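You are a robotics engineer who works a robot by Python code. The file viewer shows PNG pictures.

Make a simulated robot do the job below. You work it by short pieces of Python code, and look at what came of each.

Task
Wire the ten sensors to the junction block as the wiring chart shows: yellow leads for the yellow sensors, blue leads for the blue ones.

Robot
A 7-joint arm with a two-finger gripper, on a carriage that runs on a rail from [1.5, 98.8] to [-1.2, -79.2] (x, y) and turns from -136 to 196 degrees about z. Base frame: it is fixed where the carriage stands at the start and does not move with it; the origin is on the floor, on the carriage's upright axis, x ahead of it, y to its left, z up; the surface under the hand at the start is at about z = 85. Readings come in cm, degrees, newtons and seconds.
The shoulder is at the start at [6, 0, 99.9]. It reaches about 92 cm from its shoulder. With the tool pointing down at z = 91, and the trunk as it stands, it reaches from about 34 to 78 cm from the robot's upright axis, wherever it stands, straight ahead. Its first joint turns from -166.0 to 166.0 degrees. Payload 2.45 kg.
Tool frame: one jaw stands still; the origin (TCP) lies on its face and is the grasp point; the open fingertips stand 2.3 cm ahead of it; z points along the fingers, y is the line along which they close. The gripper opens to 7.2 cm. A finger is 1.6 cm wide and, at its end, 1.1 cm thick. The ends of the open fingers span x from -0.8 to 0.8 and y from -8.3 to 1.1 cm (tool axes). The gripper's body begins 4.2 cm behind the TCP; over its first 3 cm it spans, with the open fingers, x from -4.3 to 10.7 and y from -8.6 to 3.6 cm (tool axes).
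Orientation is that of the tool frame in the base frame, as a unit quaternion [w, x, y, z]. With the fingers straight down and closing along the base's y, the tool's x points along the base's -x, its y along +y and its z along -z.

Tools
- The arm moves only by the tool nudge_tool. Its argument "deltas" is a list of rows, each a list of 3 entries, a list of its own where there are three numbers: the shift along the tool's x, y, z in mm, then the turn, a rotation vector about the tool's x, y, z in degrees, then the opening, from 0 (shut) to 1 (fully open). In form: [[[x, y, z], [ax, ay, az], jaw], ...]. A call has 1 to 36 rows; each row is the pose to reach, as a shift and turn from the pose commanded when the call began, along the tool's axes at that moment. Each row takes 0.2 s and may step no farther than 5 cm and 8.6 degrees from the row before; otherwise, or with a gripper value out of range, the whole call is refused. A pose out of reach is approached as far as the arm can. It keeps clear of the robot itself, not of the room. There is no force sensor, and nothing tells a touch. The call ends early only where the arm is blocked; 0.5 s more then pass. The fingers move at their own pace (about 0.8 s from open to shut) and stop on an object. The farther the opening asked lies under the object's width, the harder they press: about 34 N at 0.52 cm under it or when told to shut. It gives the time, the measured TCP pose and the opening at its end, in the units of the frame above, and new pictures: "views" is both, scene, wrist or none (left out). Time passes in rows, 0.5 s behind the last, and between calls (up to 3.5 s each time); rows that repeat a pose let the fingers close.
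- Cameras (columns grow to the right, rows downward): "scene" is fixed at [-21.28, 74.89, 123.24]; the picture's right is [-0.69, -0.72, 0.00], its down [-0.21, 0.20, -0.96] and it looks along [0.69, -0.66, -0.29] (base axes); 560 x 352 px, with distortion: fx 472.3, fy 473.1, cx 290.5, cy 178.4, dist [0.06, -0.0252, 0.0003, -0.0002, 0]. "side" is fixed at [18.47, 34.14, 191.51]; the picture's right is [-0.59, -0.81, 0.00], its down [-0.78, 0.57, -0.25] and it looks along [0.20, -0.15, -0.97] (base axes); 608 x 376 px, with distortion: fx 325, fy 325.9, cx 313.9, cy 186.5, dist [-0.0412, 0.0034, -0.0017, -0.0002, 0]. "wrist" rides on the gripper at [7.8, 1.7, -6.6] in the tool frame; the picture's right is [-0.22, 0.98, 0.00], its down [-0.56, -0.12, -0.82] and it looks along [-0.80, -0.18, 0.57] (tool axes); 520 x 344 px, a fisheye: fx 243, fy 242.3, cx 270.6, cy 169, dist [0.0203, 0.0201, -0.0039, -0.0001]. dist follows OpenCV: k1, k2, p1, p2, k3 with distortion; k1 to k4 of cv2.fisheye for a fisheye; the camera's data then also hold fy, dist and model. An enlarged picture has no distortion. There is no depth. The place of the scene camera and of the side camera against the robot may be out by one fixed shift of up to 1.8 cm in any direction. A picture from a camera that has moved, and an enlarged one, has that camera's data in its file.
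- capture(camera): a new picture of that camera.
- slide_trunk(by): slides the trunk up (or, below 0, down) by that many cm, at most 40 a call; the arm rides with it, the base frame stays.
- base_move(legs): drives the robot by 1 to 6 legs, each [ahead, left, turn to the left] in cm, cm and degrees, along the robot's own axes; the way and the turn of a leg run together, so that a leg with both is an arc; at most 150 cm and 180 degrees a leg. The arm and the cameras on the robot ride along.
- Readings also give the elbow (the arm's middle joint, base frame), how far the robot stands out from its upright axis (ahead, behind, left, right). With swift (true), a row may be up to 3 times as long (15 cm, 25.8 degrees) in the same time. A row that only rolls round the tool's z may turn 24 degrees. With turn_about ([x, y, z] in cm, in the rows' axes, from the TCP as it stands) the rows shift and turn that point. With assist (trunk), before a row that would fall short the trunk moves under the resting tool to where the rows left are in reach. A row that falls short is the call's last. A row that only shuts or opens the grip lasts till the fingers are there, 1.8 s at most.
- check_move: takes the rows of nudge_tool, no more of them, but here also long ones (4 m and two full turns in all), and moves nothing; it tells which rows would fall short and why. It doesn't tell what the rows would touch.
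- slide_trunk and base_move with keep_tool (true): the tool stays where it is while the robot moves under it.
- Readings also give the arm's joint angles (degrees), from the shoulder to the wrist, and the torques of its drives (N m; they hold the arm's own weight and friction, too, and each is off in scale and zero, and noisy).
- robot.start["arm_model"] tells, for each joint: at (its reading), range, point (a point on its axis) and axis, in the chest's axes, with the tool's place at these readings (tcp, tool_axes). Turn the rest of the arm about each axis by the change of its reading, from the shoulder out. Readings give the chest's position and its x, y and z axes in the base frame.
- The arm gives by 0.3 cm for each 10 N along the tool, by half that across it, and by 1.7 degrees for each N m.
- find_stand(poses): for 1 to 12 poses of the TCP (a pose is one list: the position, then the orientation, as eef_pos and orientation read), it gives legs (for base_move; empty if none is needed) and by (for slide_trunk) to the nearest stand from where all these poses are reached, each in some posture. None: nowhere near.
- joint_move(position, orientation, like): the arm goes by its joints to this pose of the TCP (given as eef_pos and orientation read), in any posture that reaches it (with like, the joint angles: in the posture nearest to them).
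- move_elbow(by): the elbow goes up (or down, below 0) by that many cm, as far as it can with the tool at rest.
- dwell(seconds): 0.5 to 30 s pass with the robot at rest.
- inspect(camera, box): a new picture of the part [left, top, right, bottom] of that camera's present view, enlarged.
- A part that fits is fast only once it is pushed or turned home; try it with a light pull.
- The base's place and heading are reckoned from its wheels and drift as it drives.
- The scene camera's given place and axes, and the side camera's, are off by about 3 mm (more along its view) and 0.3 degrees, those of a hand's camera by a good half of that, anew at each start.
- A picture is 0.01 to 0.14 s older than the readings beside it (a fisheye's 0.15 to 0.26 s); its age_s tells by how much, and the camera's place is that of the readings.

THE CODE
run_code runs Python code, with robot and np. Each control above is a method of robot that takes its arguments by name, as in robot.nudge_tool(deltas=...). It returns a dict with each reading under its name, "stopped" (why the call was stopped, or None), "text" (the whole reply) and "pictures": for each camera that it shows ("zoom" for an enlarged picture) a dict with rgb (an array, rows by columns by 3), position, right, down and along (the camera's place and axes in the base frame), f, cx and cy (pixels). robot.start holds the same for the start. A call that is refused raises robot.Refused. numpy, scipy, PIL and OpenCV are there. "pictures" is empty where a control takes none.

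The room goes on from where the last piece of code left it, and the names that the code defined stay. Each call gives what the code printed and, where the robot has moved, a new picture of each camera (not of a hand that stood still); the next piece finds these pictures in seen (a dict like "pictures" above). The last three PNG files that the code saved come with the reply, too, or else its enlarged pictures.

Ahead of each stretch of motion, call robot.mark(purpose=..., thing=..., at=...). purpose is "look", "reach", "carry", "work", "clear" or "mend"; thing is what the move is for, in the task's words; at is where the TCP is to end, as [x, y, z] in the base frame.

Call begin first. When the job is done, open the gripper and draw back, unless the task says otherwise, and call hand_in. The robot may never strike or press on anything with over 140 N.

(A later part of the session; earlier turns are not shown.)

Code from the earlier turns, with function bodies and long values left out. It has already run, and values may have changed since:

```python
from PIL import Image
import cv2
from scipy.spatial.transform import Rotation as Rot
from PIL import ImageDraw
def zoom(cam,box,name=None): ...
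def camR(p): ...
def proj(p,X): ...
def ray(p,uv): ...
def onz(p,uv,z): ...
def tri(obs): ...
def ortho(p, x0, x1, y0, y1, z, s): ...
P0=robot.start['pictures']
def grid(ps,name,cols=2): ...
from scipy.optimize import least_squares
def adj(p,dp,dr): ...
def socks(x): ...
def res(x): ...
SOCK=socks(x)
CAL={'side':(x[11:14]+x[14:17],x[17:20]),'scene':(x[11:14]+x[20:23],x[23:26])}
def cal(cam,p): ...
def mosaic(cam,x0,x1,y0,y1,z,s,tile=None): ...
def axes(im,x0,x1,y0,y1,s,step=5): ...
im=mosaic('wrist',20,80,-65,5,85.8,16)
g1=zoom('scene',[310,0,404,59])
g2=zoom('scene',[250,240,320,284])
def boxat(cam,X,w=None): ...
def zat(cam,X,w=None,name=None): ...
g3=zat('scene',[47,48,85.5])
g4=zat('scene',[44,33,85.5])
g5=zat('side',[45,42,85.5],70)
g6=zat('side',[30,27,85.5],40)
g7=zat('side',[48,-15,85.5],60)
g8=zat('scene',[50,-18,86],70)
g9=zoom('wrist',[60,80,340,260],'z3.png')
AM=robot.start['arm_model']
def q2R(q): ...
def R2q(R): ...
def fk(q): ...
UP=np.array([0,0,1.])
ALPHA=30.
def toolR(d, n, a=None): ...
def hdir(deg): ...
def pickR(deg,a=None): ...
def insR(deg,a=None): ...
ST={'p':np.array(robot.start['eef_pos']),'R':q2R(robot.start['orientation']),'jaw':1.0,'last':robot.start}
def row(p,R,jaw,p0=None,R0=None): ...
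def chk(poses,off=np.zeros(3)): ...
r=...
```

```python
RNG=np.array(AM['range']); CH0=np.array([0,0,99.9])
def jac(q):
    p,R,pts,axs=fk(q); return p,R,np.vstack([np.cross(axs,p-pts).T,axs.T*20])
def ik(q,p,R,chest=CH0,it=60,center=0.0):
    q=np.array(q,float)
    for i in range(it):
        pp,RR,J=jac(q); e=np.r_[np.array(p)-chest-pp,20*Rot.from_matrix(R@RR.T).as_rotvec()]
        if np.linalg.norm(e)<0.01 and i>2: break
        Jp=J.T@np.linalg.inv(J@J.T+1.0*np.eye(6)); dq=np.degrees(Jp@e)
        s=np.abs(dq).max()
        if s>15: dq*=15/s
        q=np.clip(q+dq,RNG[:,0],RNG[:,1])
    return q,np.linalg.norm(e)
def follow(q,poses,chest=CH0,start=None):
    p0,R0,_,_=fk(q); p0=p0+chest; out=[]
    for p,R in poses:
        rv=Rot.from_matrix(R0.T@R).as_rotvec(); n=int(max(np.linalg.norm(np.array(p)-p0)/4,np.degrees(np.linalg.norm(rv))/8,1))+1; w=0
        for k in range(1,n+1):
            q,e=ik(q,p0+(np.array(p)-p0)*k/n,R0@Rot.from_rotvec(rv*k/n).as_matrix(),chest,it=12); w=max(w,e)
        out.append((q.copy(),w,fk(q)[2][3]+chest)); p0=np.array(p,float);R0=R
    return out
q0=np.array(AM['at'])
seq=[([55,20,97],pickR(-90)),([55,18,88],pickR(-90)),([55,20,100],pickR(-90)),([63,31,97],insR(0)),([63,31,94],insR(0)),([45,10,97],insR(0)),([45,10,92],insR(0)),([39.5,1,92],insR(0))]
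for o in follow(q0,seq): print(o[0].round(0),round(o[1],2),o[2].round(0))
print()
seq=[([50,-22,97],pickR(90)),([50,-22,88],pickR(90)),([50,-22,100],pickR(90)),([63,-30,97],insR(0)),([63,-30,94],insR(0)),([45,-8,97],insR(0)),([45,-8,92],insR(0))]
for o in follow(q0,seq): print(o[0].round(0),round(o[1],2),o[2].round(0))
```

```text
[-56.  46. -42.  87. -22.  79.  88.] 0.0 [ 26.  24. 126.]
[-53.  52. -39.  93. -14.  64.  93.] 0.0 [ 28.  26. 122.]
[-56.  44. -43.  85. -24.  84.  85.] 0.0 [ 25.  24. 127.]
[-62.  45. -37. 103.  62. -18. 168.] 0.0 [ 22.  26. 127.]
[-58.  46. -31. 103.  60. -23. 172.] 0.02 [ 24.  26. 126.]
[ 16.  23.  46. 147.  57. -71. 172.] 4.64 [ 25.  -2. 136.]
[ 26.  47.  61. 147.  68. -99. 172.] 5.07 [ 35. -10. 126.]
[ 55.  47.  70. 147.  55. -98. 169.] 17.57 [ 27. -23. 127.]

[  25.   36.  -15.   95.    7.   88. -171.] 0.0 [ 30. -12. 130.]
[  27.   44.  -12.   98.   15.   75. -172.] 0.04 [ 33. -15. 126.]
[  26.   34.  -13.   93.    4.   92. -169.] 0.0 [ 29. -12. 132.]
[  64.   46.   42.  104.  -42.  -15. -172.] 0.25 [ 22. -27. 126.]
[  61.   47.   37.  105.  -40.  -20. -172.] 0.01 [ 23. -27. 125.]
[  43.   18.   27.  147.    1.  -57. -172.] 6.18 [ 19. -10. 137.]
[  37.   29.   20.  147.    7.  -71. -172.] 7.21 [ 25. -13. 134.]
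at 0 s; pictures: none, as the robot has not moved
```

```python
ALPHA=50.
def toolR(d,n,a=None):
    # d: plug axis (towards its tip); n: square to it in the finger plane, on the fingertips' side. Camera on the tip's side.
    a=np.radians(ALPHA if a is None else a); d=np.array(d,float);d/=np.linalg.norm(d); n=np.array(n,float);n-=d*(n@d);n/=np.linalg.norm(n)
    z=np.sin(a)*d+np.cos(a)*n; x=np.cos(a)*d-np.sin(a)*n
    return np.stack([x,np.cross(z,x),z],1)
seqL=[([56,20,95],pickR(-102)),([56,17,87],pickR(-102)),([56,20,98],pickR(-102)),([64,31,98],insR(0)),([64,31,95],insR(0)),([30,28,95],pickR(-92)),([30,28,87],pickR(-92)),([30,28,97],pickR(-92)),([46,10,97],insR(0)),([46,10,92.5],insR(0)),([40,1,92.5],insR(0)),([64,4,98],insR(0)),
 ([50,-23,95],pickR(90)),([50,-23,87],pickR(90)),([50,-23,97],pickR(90)),([64,-30,95],insR(0)),([32,-15,95],pickR(90)),([32,-15,87],pickR(90)),([32,-15,97],pickR(90)),([40,-4,92.5],insR(0))]
for dz in (0,-10,-18):
    print('trunk',dz)
    for o,s in zip(follow(q0,seqL,CH0+[0,0,dz]),seqL): print(s[0],o[0].round(0),round(o[1],2),o[2].round(0))
    print(chk(seqL[:12],np.array([0,0,dz]))['text'])
    print(chk(seqL[12:],np.array([0,0,dz]))['text'])
```

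```text
trunk 0
[56, 20, 95] [-42.  52. -18.  74. -57. 108. -79.] 0.0 [ 32.  22. 122.]
[56, 17, 87] [-39.  57. -16.  80. -53.  95. -68.] 0.0 [ 35.  22. 119.]
[56, 20, 98] [-43.  50. -20.  73. -59. 112. -83.] 0.0 [ 32.  22. 123.]
[64, 31, 98] [-54.  42. -33.  91.  -8.  20.  33.] 0.0 [ 25.  23. 128.]
[64, 31, 95] [-54.  45. -32.  92.  -6.  16.  35.] 0.0 [ 26.  24. 126.]
[30, 28, 95] [-65.  36.  -8. 109. -48.  97. -50.] 0.0 [ 18.  24. 131.]
[30, 28, 87] [-65.  45.  -7. 110. -44.  85. -41.] 0.0 [ 20.  28. 126.]
[30, 28, 97] [-66.  33.  -8. 108. -50. 101. -52.] 0.0 [ 17.  23. 132.]
[46, 10, 97] [-71.  23. -61. 142. -27. -17.  56.] 0.0 [ 15.  15. 137.]
[46, 10, 92.5] [-65.  32. -57. 144. -21. -30.  60.] 0.0 [ 19.  20. 133.]
[40, 1, 92.5] [-58.  26. -65. 147. -24. -44.  53.] 9.77 [ 19.  15. 136.]
[64, 4, 98] [-24.  30. -25. 111. -92. -10. 106.] 3.84 [ 28.   8. 133.]
[50, -23, 95] [  20.   49.  -32.   89.  -88. -121.  172.] 24.66 [ 36. -13. 124.]
[50, -23, 87] [  21.   56.  -30.   90.  -90. -112.  172.] 23.26 [ 38. -15. 120.]
[50, -23, 97] [  22.   46.  -29.   88.  -90. -120.  172.] 25.35 [ 35. -14. 126.]
[64, -30, 95] [ -2.  55. -59.  93. -63. -69. 103.] 22.69 [ 41.  -2. 121.]
[32, -15, 95] [  -0.   47.  -66.  128.  -90. -121.  172.] 12.41 [ 37.  -3. 126.]
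[32, -15, 87] [   6.   55.  -56.  129.  -89. -110.  172.] 10.89 [ 40.  -7. 121.]
[32, -15, 97] [  -1.   44.  -68.  128.  -91. -122.  172.] 13.63 [ 35.  -3. 128.]
[40, -4, 92.5] [-54.  61. -93. 147. -37. -92.  93.] 10.8 [ 30.  26. 120.]
would fall short: row 11, 12 (row 11: joint 4 at its end (1 is at the shoulder); short by 8.9 cm and 0.0 degrees; another posture of the arm reaches the last pose; with assist the robot looks for a place from which the rows are in reach)
would fall short: row 8 (row 8: joint 4 at its end (1 is at the shoulder); short by 3.9 cm and 32.0 degrees; the last pose is in reach with the trunk moved by -15.0 cm; with assist the robot looks for a place from which the rows are in reach)
trunk -10
[56, 20, 95] [-43.  46. -20.  68. -67. 123. -94.] 0.0 [ 30.  21. 115.]
[56, 17, 87] [-39.  49. -16.  78. -60. 107. -78.] 0.0 [ 32.  20. 114.]
[56, 20, 98] [ -43.   45.  -22.   65.  -70.  129. -100.] 0.0 [ 30.  20. 116.]
[64, 31, 98] [-51.  34. -28.  83. -19.  36.  30.] 0.0 [ 24.  19. 121.]
[64, 31, 95] [-51.  36. -28.  86. -18.  31.  33.] 0.0 [ 24.  20. 121.]
[30, 28, 95] [-65.  26.  -7. 104. -59. 116. -63.] 0.0 [ 15.  19. 125.]
[30, 28, 87] [-64.  33.  -6. 108. -51. 101. -51.] 0.0 [ 18.  23. 122.]
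[30, 28, 97] [-66.  25.  -8. 103. -61. 121. -66.] 0.0 [ 15.  18. 125.]
[46, 10, 97] [-46.   0. -27. 133. -61.  17.  67.] 0.01 [ 10.   1. 130.]
[46, 10, 92.5] [ -48.    6.  -30.  138. -100.   10.  111.] 0.01 [ 12.   4. 130.]
[40, 1, 92.5] [ -42.   -6.  -37.  147. -129.    9.  127.] 2.3 [  7.  -3. 131.]
[64, 4, 98] [ -41.   27.  -49.  104. -122.  -28.  148.] 0.01 [ 23.  11. 125.]
[50, -23, 95] [  24.   40.  -26.   83.  -86. -131.  172.] 30.75 [ 31. -13. 119.]
[50, -23, 87] [  23.   46.  -28.   88.  -90. -121.  172.] 28.77 [ 34. -14. 116.]
[50, -23, 97] [  27.   38.  -22.   82.  -89. -130.  172.] 31.35 [ 30. -14. 120.]
[64, -30, 95] [ -4.  49. -66.  87. -72. -75. 117.] 28.55 [ 38.  -2. 115.]
[32, -15, 95] [  -7.   35.  -75.  123.  -90. -133.  172.] 19.58 [ 30.  -1. 123.]
[32, -15, 87] [  -2.   46.  -70.  128.  -89. -125.  172.] 17.4 [ 36.  -2. 117.]
[32, -15, 97] [  -9.   32.  -75.  121.  -90. -135.  172.] 21.08 [ 28.  -0. 124.]
[40, -4, 92.5] [ -59.   62. -117.  147.  -55. -101.  112.] 17.98 [ 27.  28. 110.]
would fall short: row 11 (row 11: joint 4 at its end (1 is at the shoulder); short by 2.7 cm and 0.0 degrees; another posture of the arm reaches the last pose; with assist the robot looks for a place from which the rows are in reach)
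would fall short: row 8 (row 8: joint 4 at its end (1 is at the shoulder); short by 0.7 cm and 6.0 degrees; the last pose is in reach with the trunk moved by -5.0 cm; with assist the robot looks for a place from which the rows are in reach)
trunk -18
[56, 20, 95] [ -44.   44.  -24.   59.  -78.  139. -112.] 0.0 [ 29.  20. 109.]
[56, 17, 87] [-39.  43. -16.  73. -68. 119. -90.] 0.0 [ 30.  18. 109.]
[56, 20, 98] [ -44.   44.  -27.   54.  -84.  147. -122.] 0.0 [ 29.  20. 109.]
[64, 31, 98] [-46.  31. -21.  73. -26.  51.  25.] 0.0 [ 23.  16. 115.]
[64, 31, 95] [-47.  31. -22.  77. -26.  45.  28.] 0.0 [ 24.  17. 115.]
[30, 28, 95] [-64.  21.  -6.  97. -72. 135. -79.] 0.0 [ 14.  16. 118.]
[30, 28, 87] [-62.  26.  -3. 104. -60. 117. -62.] 0.0 [ 16.  19. 117.]
[30, 28, 97] [-65.  20.  -7.  95. -76. 141. -84.] 0.0 [ 14.  16. 119.]
[46, 10, 97] [-41.  -6. -19. 124. -42.  33.  38.] 0.0 [  6.  -2. 123.]
[46, 10, 92.5] [-39.  -3. -18. 130. -49.  23.  50.] 0.0 [  8.  -0. 123.]
[40, 1, 92.5] [-37. -16. -27. 140. -47.  22.  38.] 0.0 [  0.  -6. 122.]
[64, 4, 98] [-38.  20. -44.  95.  16.  37. -26.] 0.0 [ 21.   8. 119.]
[50, -23, 95] [ 21.  37. -32.  76. -14. 152. -25.] 0.0 [ 30. -12. 113.]
[50, -23, 87] [ 17.  43. -40.  83.  -3. 140. -27.] 0.0 [ 34. -11. 110.]
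[50, -23, 97] [ 23.  35. -30.  73. -18. 155. -25.] 0.0 [ 29. -12. 113.]
[64, -30, 95] [ 16.  31. -28.  79.  36.  57. -78.] 0.0 [ 29.  -8. 115.]
[32, -15, 95] [  7.  12. -47. 115. -11. 127. -19.] 0.0 [ 16.  -4. 121.]
[32, -15, 87] [  8.  21. -48. 123.  -1. 115. -24.] 0.0 [ 22.  -5. 119.]
[32, -15, 97] [  7.  10. -47. 113. -14. 131. -19.] 0.0 [ 15.  -4. 121.]
[40, -4, 92.5] [-16. -15. -21. 139.  -8.  17.  -7.] 0.0 [ -0.  -3. 122.]
every row is in reach
every row is in reach
at 0 s; pictures: scene, wrist, side
```

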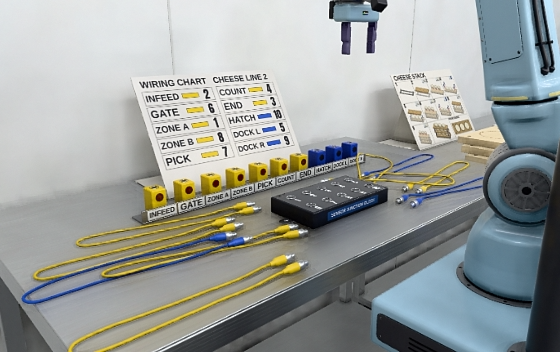

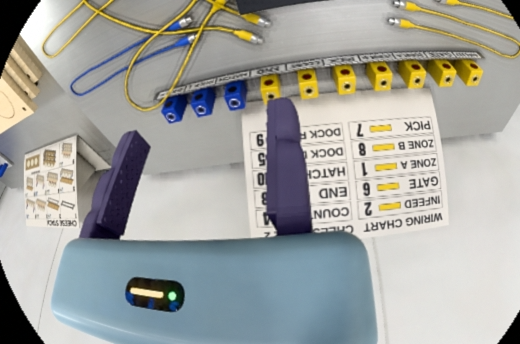

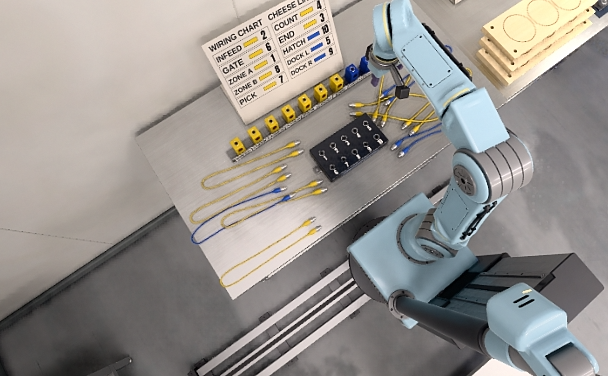

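```python
def yel(rgb):
    f=rgb.astype(np.float32); return (np.minimum(f[...,0],f[...,1]*1.15)-f[...,2])/(f.max(-1)+25)
def blu(rgb):
    f=rgb.astype(np.float32); return (f[...,2]-np.maximum(f[...,0],f[...,1]*0.9))/(f.max(-1)+25)
def oz(cam,c,z,r=5,s=50,w=None):
    p=zat(cam,[c[0],c[1],z],w)
    return np.array(axes(ortho(p,c[0]-r,c[0]+r,c[1]-r,c[1]+r,z,s),c[0]-r,c[0]+r,c[1]-r,c[1]+r,s,1)),p
a,pa=oz('side',(30,27),85.75); b,pb=oz('side',(51,24),85.75); c,pc=oz('wrist',(51,24),85.75); d,pd=oz('scene',(51,24),85.75)
grid([a,b,c,d],'z1.png')
```

```text
at 0 s; pictures: z1.png
```

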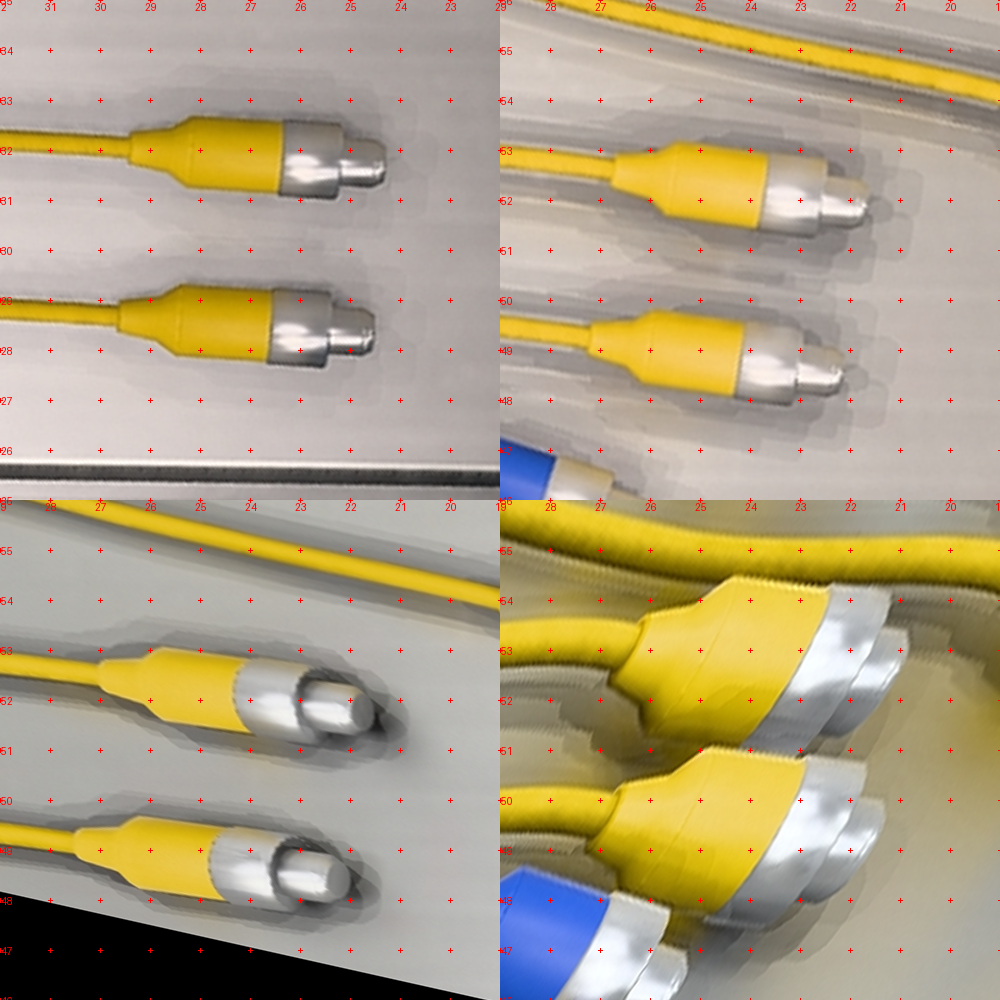

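```python
from scipy.ndimage import map_coordinates, gaussian_filter
PR={'rb':0.73,'rr':0.75,'rt':0.45,'sb':1.2,'se':3.0,'st':3.6,'rn':0.43,'sn':4.2,'rc':0.33,'tl':0.9}
def basis(d,O,cam):
    v=np.array(cam,float)-O; e1=v-d*(v@d); D=np.linalg.norm(e1); e1/=D; return e1,np.cross(d,e1),D
def plugpts(O,d,cam,metal=False,rear=True):
    # outline samples: (3D point, 3D point a little inside, kind)
    e1,e2,D=basis(d,O,cam); sc=-(np.array(cam)-O)@d; P=[];Q=[];K=[]
    def side(s0,s1,r0,r1,n,kind,f0=.12,f1=.88):
        k=(r1-r0)/(s1-s0)
        for t in np.linspace(f0,f1,n):
            s=s0+(s1-s0)*t; r=r0+(r1-r0)*t; c=np.clip((r+k*(sc-s))/D,-.95,.95)
            for sg in(1,-1):
                u=c*e1+sg*np.sqrt(1-c*c)*e2; P.append(O-s*d+r*u); Q.append(O-(s+0.05*k)*d+(r-.05)*u); K.append(kind)
    side(PR['sb'],PR['se'],PR['rb'],PR['rb'],12,0)
    if rear:
        side(PR['se'],PR['st'],PR['rb'],PR['rn'],3,1,.3,.7); side(PR['st'],PR['sn'],PR['rn'],PR['rc'],3,1,.3,.7)
    for a in np.radians(np.linspace(-55,55,13)):
        u=np.cos(a)*e1+np.sin(a)*e2; P.append(O-PR['sb']*d+PR['rr']*u); Q.append(O-(PR['sb']+.05)*d+PR['rr']*u); K.append(2)
    if metal:
        side(0,PR['sb'],PR['rr'],PR['rr'],8,3); side(-PR['tl'],0,PR['rt'],PR['rt'],5,4,.3,.75)
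    return np.array(P),np.array(Q),np.array(K)
def normals(p,O,d,P,Q,K):
    uv=proj(p,P); uq=proj(p,Q); n=uv-uq
    e=np.zeros_like(P)
    for i in range(len(P)):
        rad=P[i]-O; rad=rad-d*(rad@d); rad/=np.linalg.norm(rad)
        e[i]=np.cross(d,rad) if K[i]==2 else np.cross(np.cross(d,rad),P[i]-Q[i])
    t=proj(p,P+e/np.linalg.norm(e,axis=1)[:,None]*0.02)-uv; t/=np.linalg.norm(t,axis=1)[:,None]
    m=np.stack([-t[:,1],t[:,0]],1); m*=np.sign((m*n).sum(1))[:,None]
    return uv,m
def sph(az,el): return np.array([np.cos(el)*np.cos(az),np.cos(el)*np.sin(az),np.sin(el)])
def find_edges(p,C,O,d,rng,metal=False,rear=True,mask=None):
    P,Q,K=plugpts(O,d,p['position'],metal,rear); uv,m=normals(p,O,d,P,Q,K)
    sc=np.linalg.norm(proj(p,O+basis(d,O,p['position'])[1]*0.1)-proj(p,O))*10
    ts=np.arange(-rng*sc-3,rng*sc+3.01,0.25); pts=uv[:,None]+m[:,None]*ts[None,:,None]
    v=map_coordinates(C,[pts[...,1],pts[...,0]],order=1,mode='nearest'); g=-np.gradient(v,axis=1)*4
    if metal:
        G=p.setdefault('_g',gaussian_filter(p['rgb'].astype(np.float32).mean(-1),0.8)/255)
        gm=np.abs(np.gradient(map_coordinates(G,[pts[...,1],pts[...,0]],order=1,mode='nearest'),axis=1))*4
        g[K>=3]=gm[K>=3]*2
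    i=np.argmax(g*np.exp(-0.5*(ts/(rng*sc+3))**2),1); ar=np.arange(len(i)); E=pts[ar,i]
    H,W=C.shape; ok=(g[ar,i]>0.02)&(i>2)&(i<len(ts)-3)&(E[:,0]>2)&(E[:,0]<W-3)&(E[:,1]>2)&(E[:,1]<H-3)
    if mask is not None: ok&=mask(P,K,E)
    return E,m,ok,sc
def fitplug(pics,O,d,col='y',z=None,zs=0.03,els=None,rngs=(0.45,0.3,0.15,0.08,0.08),metal=False,rear=True,prior=None,mask=None,show=None):
    Cs=[gaussian_filter((yel if col=='y' else blu)(p['rgb']),0.8) for p in pics]
    O=np.array(O,float); d=np.array(d,float)/np.linalg.norm(d)
    for it,rng in enumerate(rngs):
        mt=metal and it>=2
        Es=[find_edges(p,C,O,d,rng,mt,rear,mask) for p,C in zip(pics,Cs)]
        a1,a2,_=basis(d,O,pics[0]['position']); O0=O.copy(); d0=d.copy()
        def un(x):
            dd=d0+x[3]*a1+x[4]*a2; dd/=np.linalg.norm(dd); return O0-1.8*d0+x[:3]+1.8*dd,dd
        def f(x):
            o,dd=un(x); r=[]
            for p,(E,m,ok,sc) in zip(pics,Es):
                P,Q,K=plugpts(o,dd,p['position'],mt,rear); w=np.where(K==1,.4,1.)
                r+=list((((proj(p,P)-E)*m).sum(1)*w)[ok]/max(1.0,sc*0.008))
            if z is not None: r+=[((o-1.8*dd)[2]-z)/zs*np.ones(1)[0]/4]*16
            if els is not None: r+=[dd[2]/np.radians(els)/4]*16
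            if prior is not None: r+=list(np.repeat(prior(o,dd),16)/4)
            r+=list(x[:3]/3)+list(x[3:]/1)
            return np.array(r)
        s=least_squares(f,np.zeros(5),loss='cauchy' if it>0 else 'soft_l1',f_scale=max(1,rng*8)); O,d=un(s.x)
    if show is not None:
        for p,(E,m,ok,sc) in zip(pics,Es): show.append(drawplug(p,O,d,E[ok]))
    return O,d,(int(sum(e[2].sum() for e in Es)),round(float(np.median(np.abs(s.fun))),2))
def circ(c,ax,r,n=40):
    ax=np.array(ax,float); a=np.cross(ax,[0.3,0.5,0.81]); a/=np.linalg.norm(a); b=np.cross(ax,a); t=np.linspace(0,2*np.pi,n)
    return np.array(c)+r*(np.cos(t)[:,None]*a+np.sin(t)[:,None]*b)
def drawplug(p,O,d,E=None,im=None,crop=True):
    im=np.ascontiguousarray(p['rgb'].copy() if im is None else im)
    for s,r in[(-PR['tl'],PR['rt']),(0,PR['rr']),(PR['sb'],PR['rr']),(PR['se'],PR['rb']),(PR['sn'],PR['rc'])]:
        cv2.polylines(im,[(proj(p,circ(O-s*d,d,r))*16).astype(np.int32)],False,(255,0,0),1,cv2.LINE_AA,4)
    if E is not None:
        for e in E: cv2.circle(im,(int(e[0]*16),int(e[1]*16)),16,(0,200,0),-1,cv2.LINE_AA,4)
    if crop:
        c=proj(p,O-1.6*d)[0]; h=max(40,np.linalg.norm(proj(p,O+basis(d,O,p['position'])[1]*3.2)-proj(p,O)))
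        k=200/h; im=cv2.warpAffine(im,np.array([[k,0,200-k*c[0]],[0,k,200-k*c[1]]]),(400,400),flags=cv2.INTER_CUBIC)
    return im
sh=[]
for nm,O,az in[('L2a',[52.1,22.6,85.75],-96),('L1a',[56.3,13.8,85.75],-103),('L1b',[53,14.7,85.75],-103)]:
    c=np.array(O)-1.8*hdir(az); pics=[zat(k,c) for k in('side','wrist','scene')]
    print(nm,fitplug(pics[:1],O,hdir(az),z=85.75,els=1), fitplug(pics,O,hdir(az),show=sh))
grid(sh,'z1.png',3)
```

```text
L2a (array([52.02, 22.56, 85.75]), array([-0.13, -0.99, -0.  ]), (49, 0.06)) (array([51.97, 22.66, 85.69]), array([-0.1 , -0.99, -0.13]), (144, 0.85))
L1a (array([56.35, 13.87, 85.75]), array([-0.24, -0.97, -0.  ]), (49, 0.06)) (array([56.33, 13.95, 85.71]), array([-0.2 , -0.97, -0.11]), (143, 0.62))
L1b (array([53.11, 14.67, 85.75]), array([-0.23, -0.97, -0.  ]), (49, 0.08)) (array([53.05, 14.77, 85.72]), array([-0.2 , -0.97, -0.14]), (139, 0.67))
at 0 s; pictures: z1.png
```

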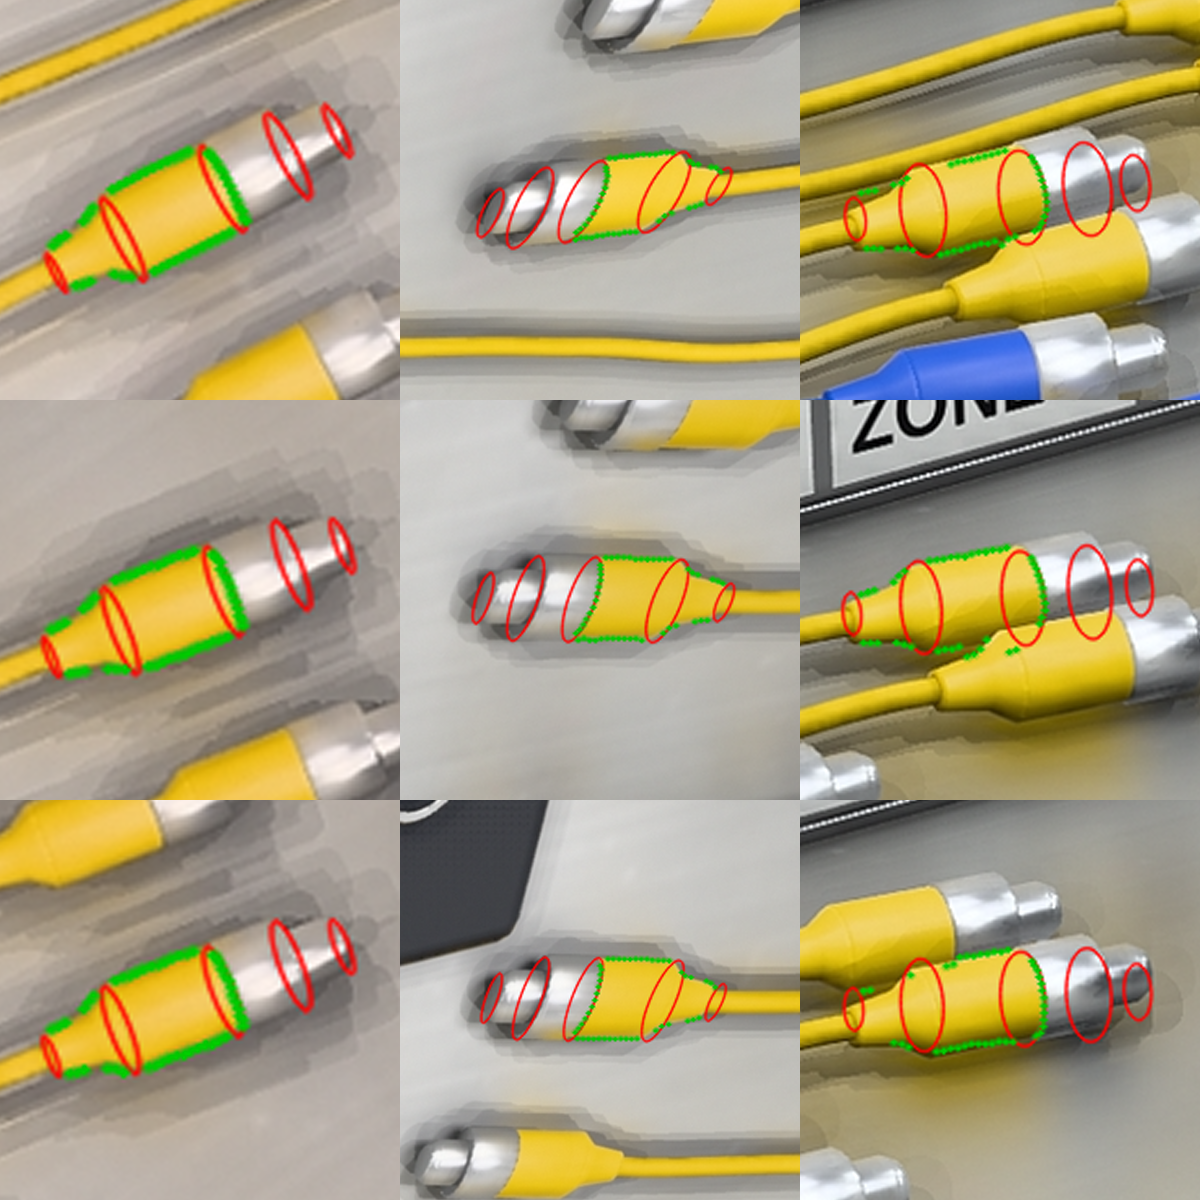

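```python
from scipy.interpolate import PchipInterpolator
from scipy.spatial.transform import Slerp, RotationSpline
ALPHA=45.
def Gof(a=None,h=0.70):
    a=np.radians(ALPHA if a is None else a)
    return np.array([-0.8+h/np.sin(a)/2,-0.73,2.3-h/np.cos(a)/2])
G=Gof()
ST.update(p=np.array([46.74,-5.3,119.52]),R=np.diag([-1.,1,-1]),jaw=1.0)
LOG=[]
def note_state(r,tag=''):
    ST['last']=r; pm=np.array(r['eef_pos']); Rm=q2R(r['orientation']); ST['pm']=pm; ST['Rm']=Rm
    dr=np.degrees(Rot.from_matrix(Rm@ST['R'].T).as_rotvec())
    LOG.append((tag,ST['p'].copy(),ST['R'].copy(),pm,Rm,r['joint angles'],r['joint torques'],r['chest position']))
    print(f"[{tag}] t={r['clock']} stop={r['stopped']} tcp={pm} dpos={pm-ST['p']} drot={dr} gap={r['finger_gap']} q={np.array(r['joint angles']).round(0)} chestz={r['chest position'][2]}")
def plan(wps,ref=None,vmax=4.0,wmax=7.8):
    # wps: list of (point of ref in base frame, R, gap in cm or None, speed in cm per row or None)
    ref=G if ref is None else ref
    P=[ST['p']+ST['R']@ref]+[np.array(w[0],float) for w in wps]; Rs=[ST['R']]+[w[1] for w in wps]
    J=[ST['jaw']]; V=[]
    for w in wps:
        J.append(J[-1] if len(w)<3 or w[2] is None else w[2]/7.2); V.append(w[3] if len(w)>3 and w[3] else vmax)
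    T=[0]
    for i in range(len(wps)):
        an=np.degrees(Rot.from_matrix(Rs[i].T@Rs[i+1]).magnitude())
        T.append(T[-1]+max(np.linalg.norm(P[i+1]-P[i])/V[i],an/wmax,0.3))
    T=np.array(T); sp=PchipInterpolator(T,np.array(P)); sl=Slerp(T,Rot.from_matrix(np.array(Rs)))
    tt=np.linspace(0,T[-1],1500); pp=sp(tt); rr=sl(tt); tc=pp-rr.apply(ref)
    seg=np.clip(np.searchsorted(T,tt[1:])-1,0,len(V)-1)
    c=np.maximum.reduce([np.linalg.norm(np.diff(tc,axis=0),axis=1)/4.6,np.linalg.norm(np.diff(pp,axis=0),axis=1)/np.array(V)[seg],np.degrees((rr[:-1].inv()*rr[1:]).magnitude())/wmax,np.full(len(seg),1e-6)])
    C=np.r_[0,np.cumsum(c)]; n=int(np.ceil(C[-1]+1.0)) if C[-1]>1.5 else int(np.ceil(C[-1]))
    w=np.ones(n)
    if n>2: w[0]=w[-1]=0.5
    u=np.cumsum(w)/w.sum()*C[-1]; ts=np.clip(np.interp(u,C,tt),0,T[-1])
    return [(sp(t)-sl(t).as_matrix()@ref,sl(t).as_matrix(),float(np.clip(np.interp(t,T,J),0,1))) for t in ts]
def run(poses,tag='',check=True):
    r=None
    for k in range(0,len(poses),36):
        part=poses[k:k+36]; rows=[row(*p) for p in part]
        if check and len(rows)>3:
            c=robot.check_move(deltas=rows)
            if 'every row' not in c['text']: print('CHECK:',c['text']); raise RuntimeError('out of reach')
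        r=robot.nudge_tool(deltas=rows)
        ST['p'],ST['R'],ST['jaw']=part[-1][0].copy(),part[-1][1].copy(),part[-1][2]
        if r['stopped']:
            note_state(r,tag); print(r['text']); raise RuntimeError('stopped')
    note_state(r,tag); return r
def tcp_of(g,R,ref=None): return [float(v) for v in np.array(g)-R@(G if ref is None else ref)]
SG=2.15
O=np.array([52.0,22.6,85.9]); az=-97.5; R=pickR(az); g=O-SG*hdir(az)+R[:,1]*0.3
robot.mark(purpose='reach',thing='yellow lead for INFEED, first plug',at=tcp_of(g,R))
r=robot.slide_trunk(by=-18); ST['p']=ST['p']+[0,0,-18]; note_state(r,'trunk')
run(plan([(g+[0,0,5],R,2.4)]),'pre L2a')
```

```text
[trunk] t=2.7 stop=None tcp=[ 46.84  -5.29 101.53] dpos=[0.1  0.01 0.01] drot=[0.11 0.   0.11] gap=7.21 q=[-23.   8. -35.  94. -24.  95. -41.] chestz=82.0
[pre L2a] t=6.1 stop=None tcp=[51.41 26.05 92.36] dpos=[ 0.01  0.13 -0.03] drot=[0.02 0.09 0.09] gap=2.3 q=[-48.  40. -16.  67. -71. 131. -97.] chestz=81.99
at 6 s; pictures: scene, wrist, side
```

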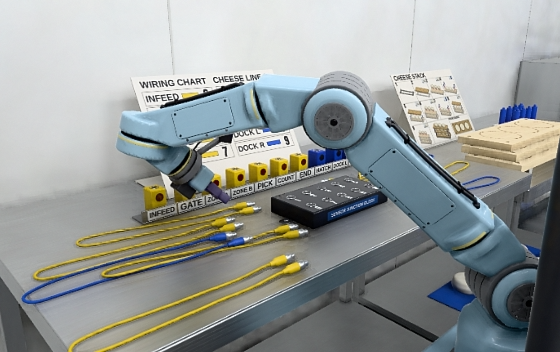

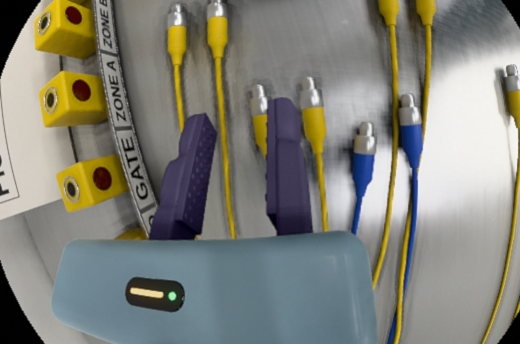

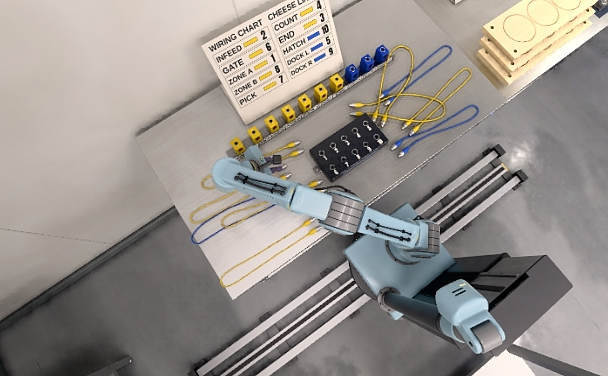

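```python
pw=seen['wrist']; 
for nm,(p,R) in {'cmd':(ST['p'],ST['R']),'meas':(ST['pm'],ST['Rm'])}.items():
    print(nm,R.T@(pw['position']-p), (camR(pw)@R).round(4).tolist())
p=P0['wrist']; R=q2R(robot.start['orientation']); print(R.T@(p['position']-robot.start['eef_pos']),(camR(p)@R).round(4).tolist())
im=mosaic('side',20,80,-65,5,85.9,16); axes(im,20,80,-65,5,16).save('z1.png')
pz=zoom('wrist',[180,60,340,180]); im=pz['rgb'].copy()
def T2B(x,p=None,R=None): return (ST['pm'] if p is None else p)+np.array(x)@(ST['Rm'] if R is None else R).T
for y in(0,-2.3,1.1,-3.4):
    pts=T2B([[-.8,y,-2],[-.8,y,2.3],[.8,y,2.3],[.8,y,-2]]); cv2.polylines(im,[(proj(pz,pts)*16).astype(np.int32)],False,(0,255,0),1,cv2.LINE_AA,4)
Image.fromarray(cv2.resize(im,None,fx=2,fy=2,interpolation=cv2.INTER_CUBIC)).save('z2.png')
zoom('scene',[105,110,265,210],'z3.png')
sh=[]
for nm,O,az in[('L2b',[48.6,23.1,85.9],-96),('L1a',[56.3,13.8,85.9],-103),('L1b',[53,14.7,85.9],-103)]:
    c=np.array(O)-1.8*hdir(az); pics=[zat('wrist',c,100)]
    print(nm,fitplug(pics,O,hdir(az),els=1,show=sh))
```

```text
cmd [ 7.9   1.59 -6.64] [[-0.2158, 0.9764, -0.0011], [-0.5613, -0.125, -0.8181], [-0.799, -0.1759, 0.5751]]
meas [ 8.01  1.61 -6.57] [[-0.218, 0.976, -0.0011], [-0.5611, -0.1262, -0.8181], [-0.7985, -0.1777, 0.5751]]
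[ 7.64  1.53 -6.53] [[-0.2196, 0.9756, 0.0033], [-0.5605, -0.1234, -0.8189], [-0.7985, -0.1817, 0.5739]]
L2b (array([48.95, 23.09, 86.33]), array([-0.14, -0.99,  0.  ]), (49, 0.11))
L1a (array([56.89, 13.56, 85.78]), array([-0.24, -0.97, -0.  ]), (49, 0.08))
L1b (array([53.38, 14.71, 86.28]), array([-0.24, -0.97, -0.01]), (49, 0.09))
at 6 s; pictures: z1.png, z2.png, z3.png
```

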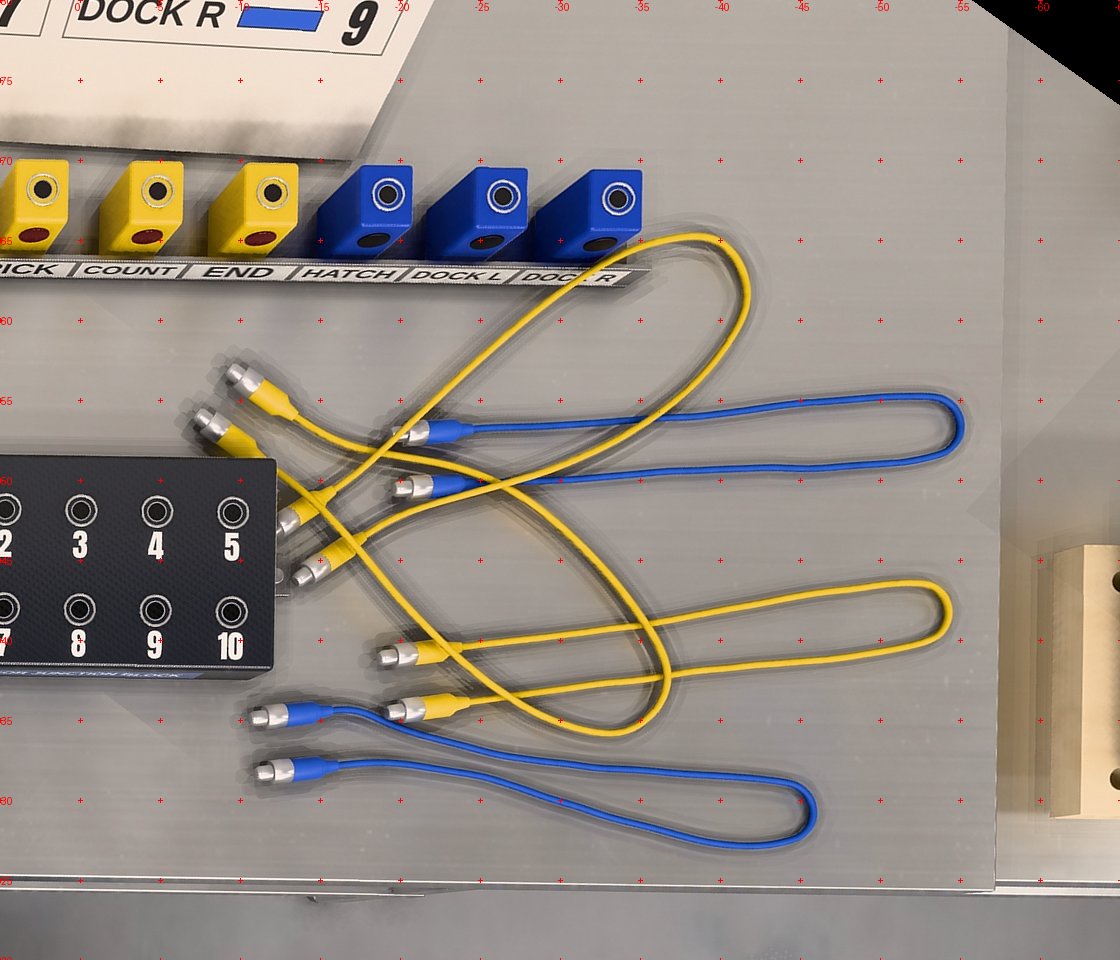

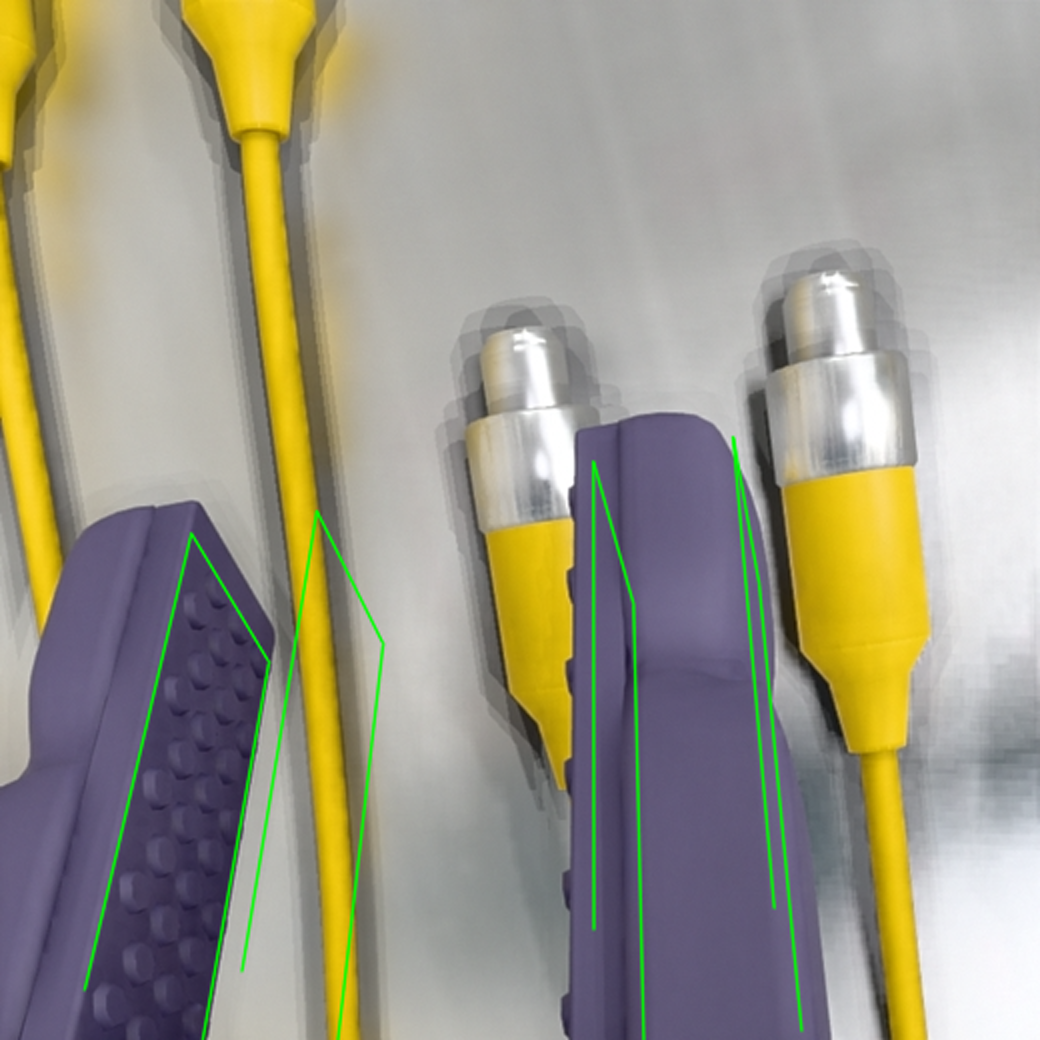

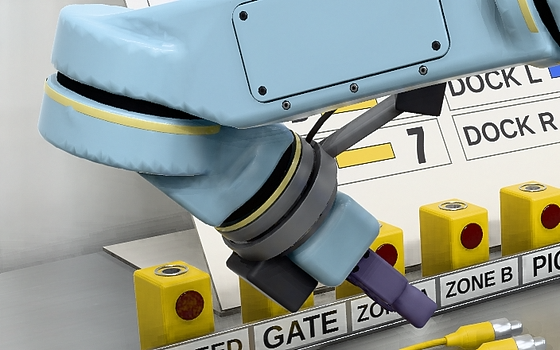

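```python
CAMP=np.array([7.8,1.7,-6.6]); CAMR=np.array([[-0.2180,0.9760,0.0],[-0.5610,-0.1250,-0.8183],[-0.7986,-0.1785,0.5747]])
def intool(p):
    q=dict(p); q['position']=CAMP; q['right'],q['down'],q['along']=CAMR; return q
def fover(p,gap):
    q=intool(p); im=p['rgb'].copy()
    for y in(0,-gap):
        pts=np.array([[-.8,y,-2],[-.8,y,2.3],[.8,y,2.3],[.8,y,-2]]); cv2.polylines(im,[(proj(q,pts)*16).astype(np.int32)],False,(0,255,0),1,cv2.LINE_AA,4)
    return im
pz2=zoom('wrist',[180,60,340,180]); print(pz2['age_s'],pz2['position'])
grid([fover(g9,7.21),fover(pz2,2.3),zat('scene',ST['p'],60)['rgb'],zat('side',ST['p'],60)['rgb']],'z1.png')
print(ST['last']['text'])
```

```text
0.218 [ 49.7   25.24 102.67]
clock: 6.1
eef_pos: [51.41, 26.05, 92.36]
orientation: [-0.288, -0.61, 0.694, -0.252]
finger_gap: 2.3
joint angles: [-48.0, 40.4, -16.4, 67.1, -70.7, 130.9, -97.2]
joint torques: [-0.68, -24.99, -1.95, -7.07, -0.62, -0.15, 0.11]
elbow: [26.49, 20.85, 110.43]
joints allow a turn about the tool's z of: [350.0, -70.0]
trunk travel left (down, up): [-30.2, 28.8]
robot x, y, heading: [0.17, -0.11, 0.2]
stands out: [60.1, 22.8, 120.0, 100.4]
chest position: [-0.06, -0.08, 81.99]
chest axes: [[1.0, 0.0, 0.0001], [0.0, 1.0, 0.0001], [-0.0001, -0.0001, 1.0]]
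at 6 s; pictures: z1.png
```

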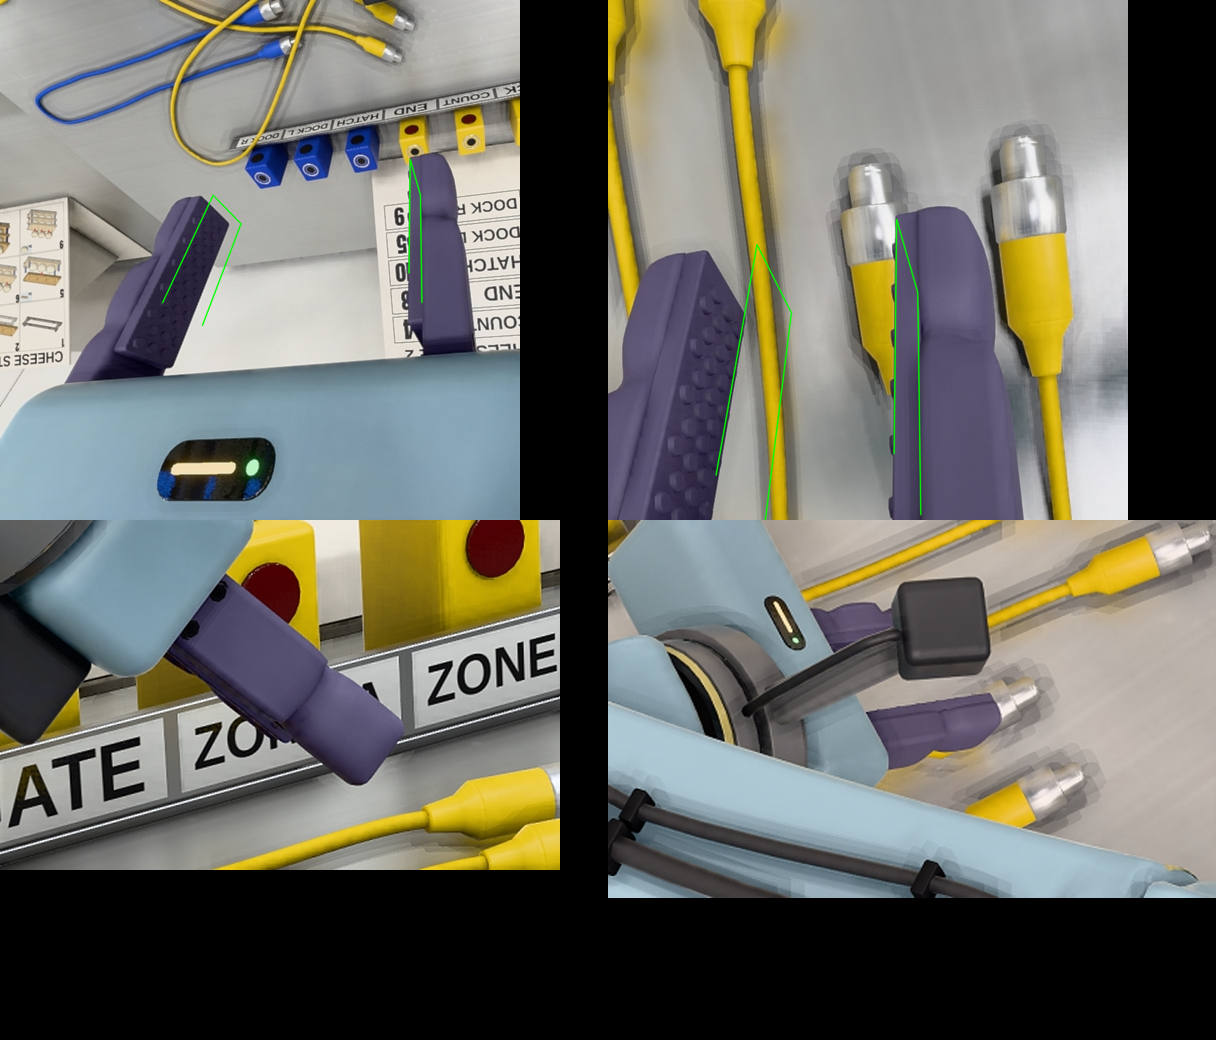

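```python
ims=[]
for cam,k,w in[('wrist','ZONE A',80),('wrist','GATE',80),('side',3,None),('scene',6,None),('side','END',None),('scene','INFEED',None)]:
    p=zat(cam,SOCK[k],w); c=SOCK[k]; ims.append(np.array(axes(ortho(p,c[0]-2,c[0]+2,c[1]-2,c[1]+2,c[2],100),c[0]-2,c[0]+2,c[1]-2,c[1]+2,100,1)))
grid(ims,'z1.png',3)
zat('wrist',SOCK['ZONE A'],80,'z2.png');
```

```text
at 6 s; pictures: z1.png, z2.png
```

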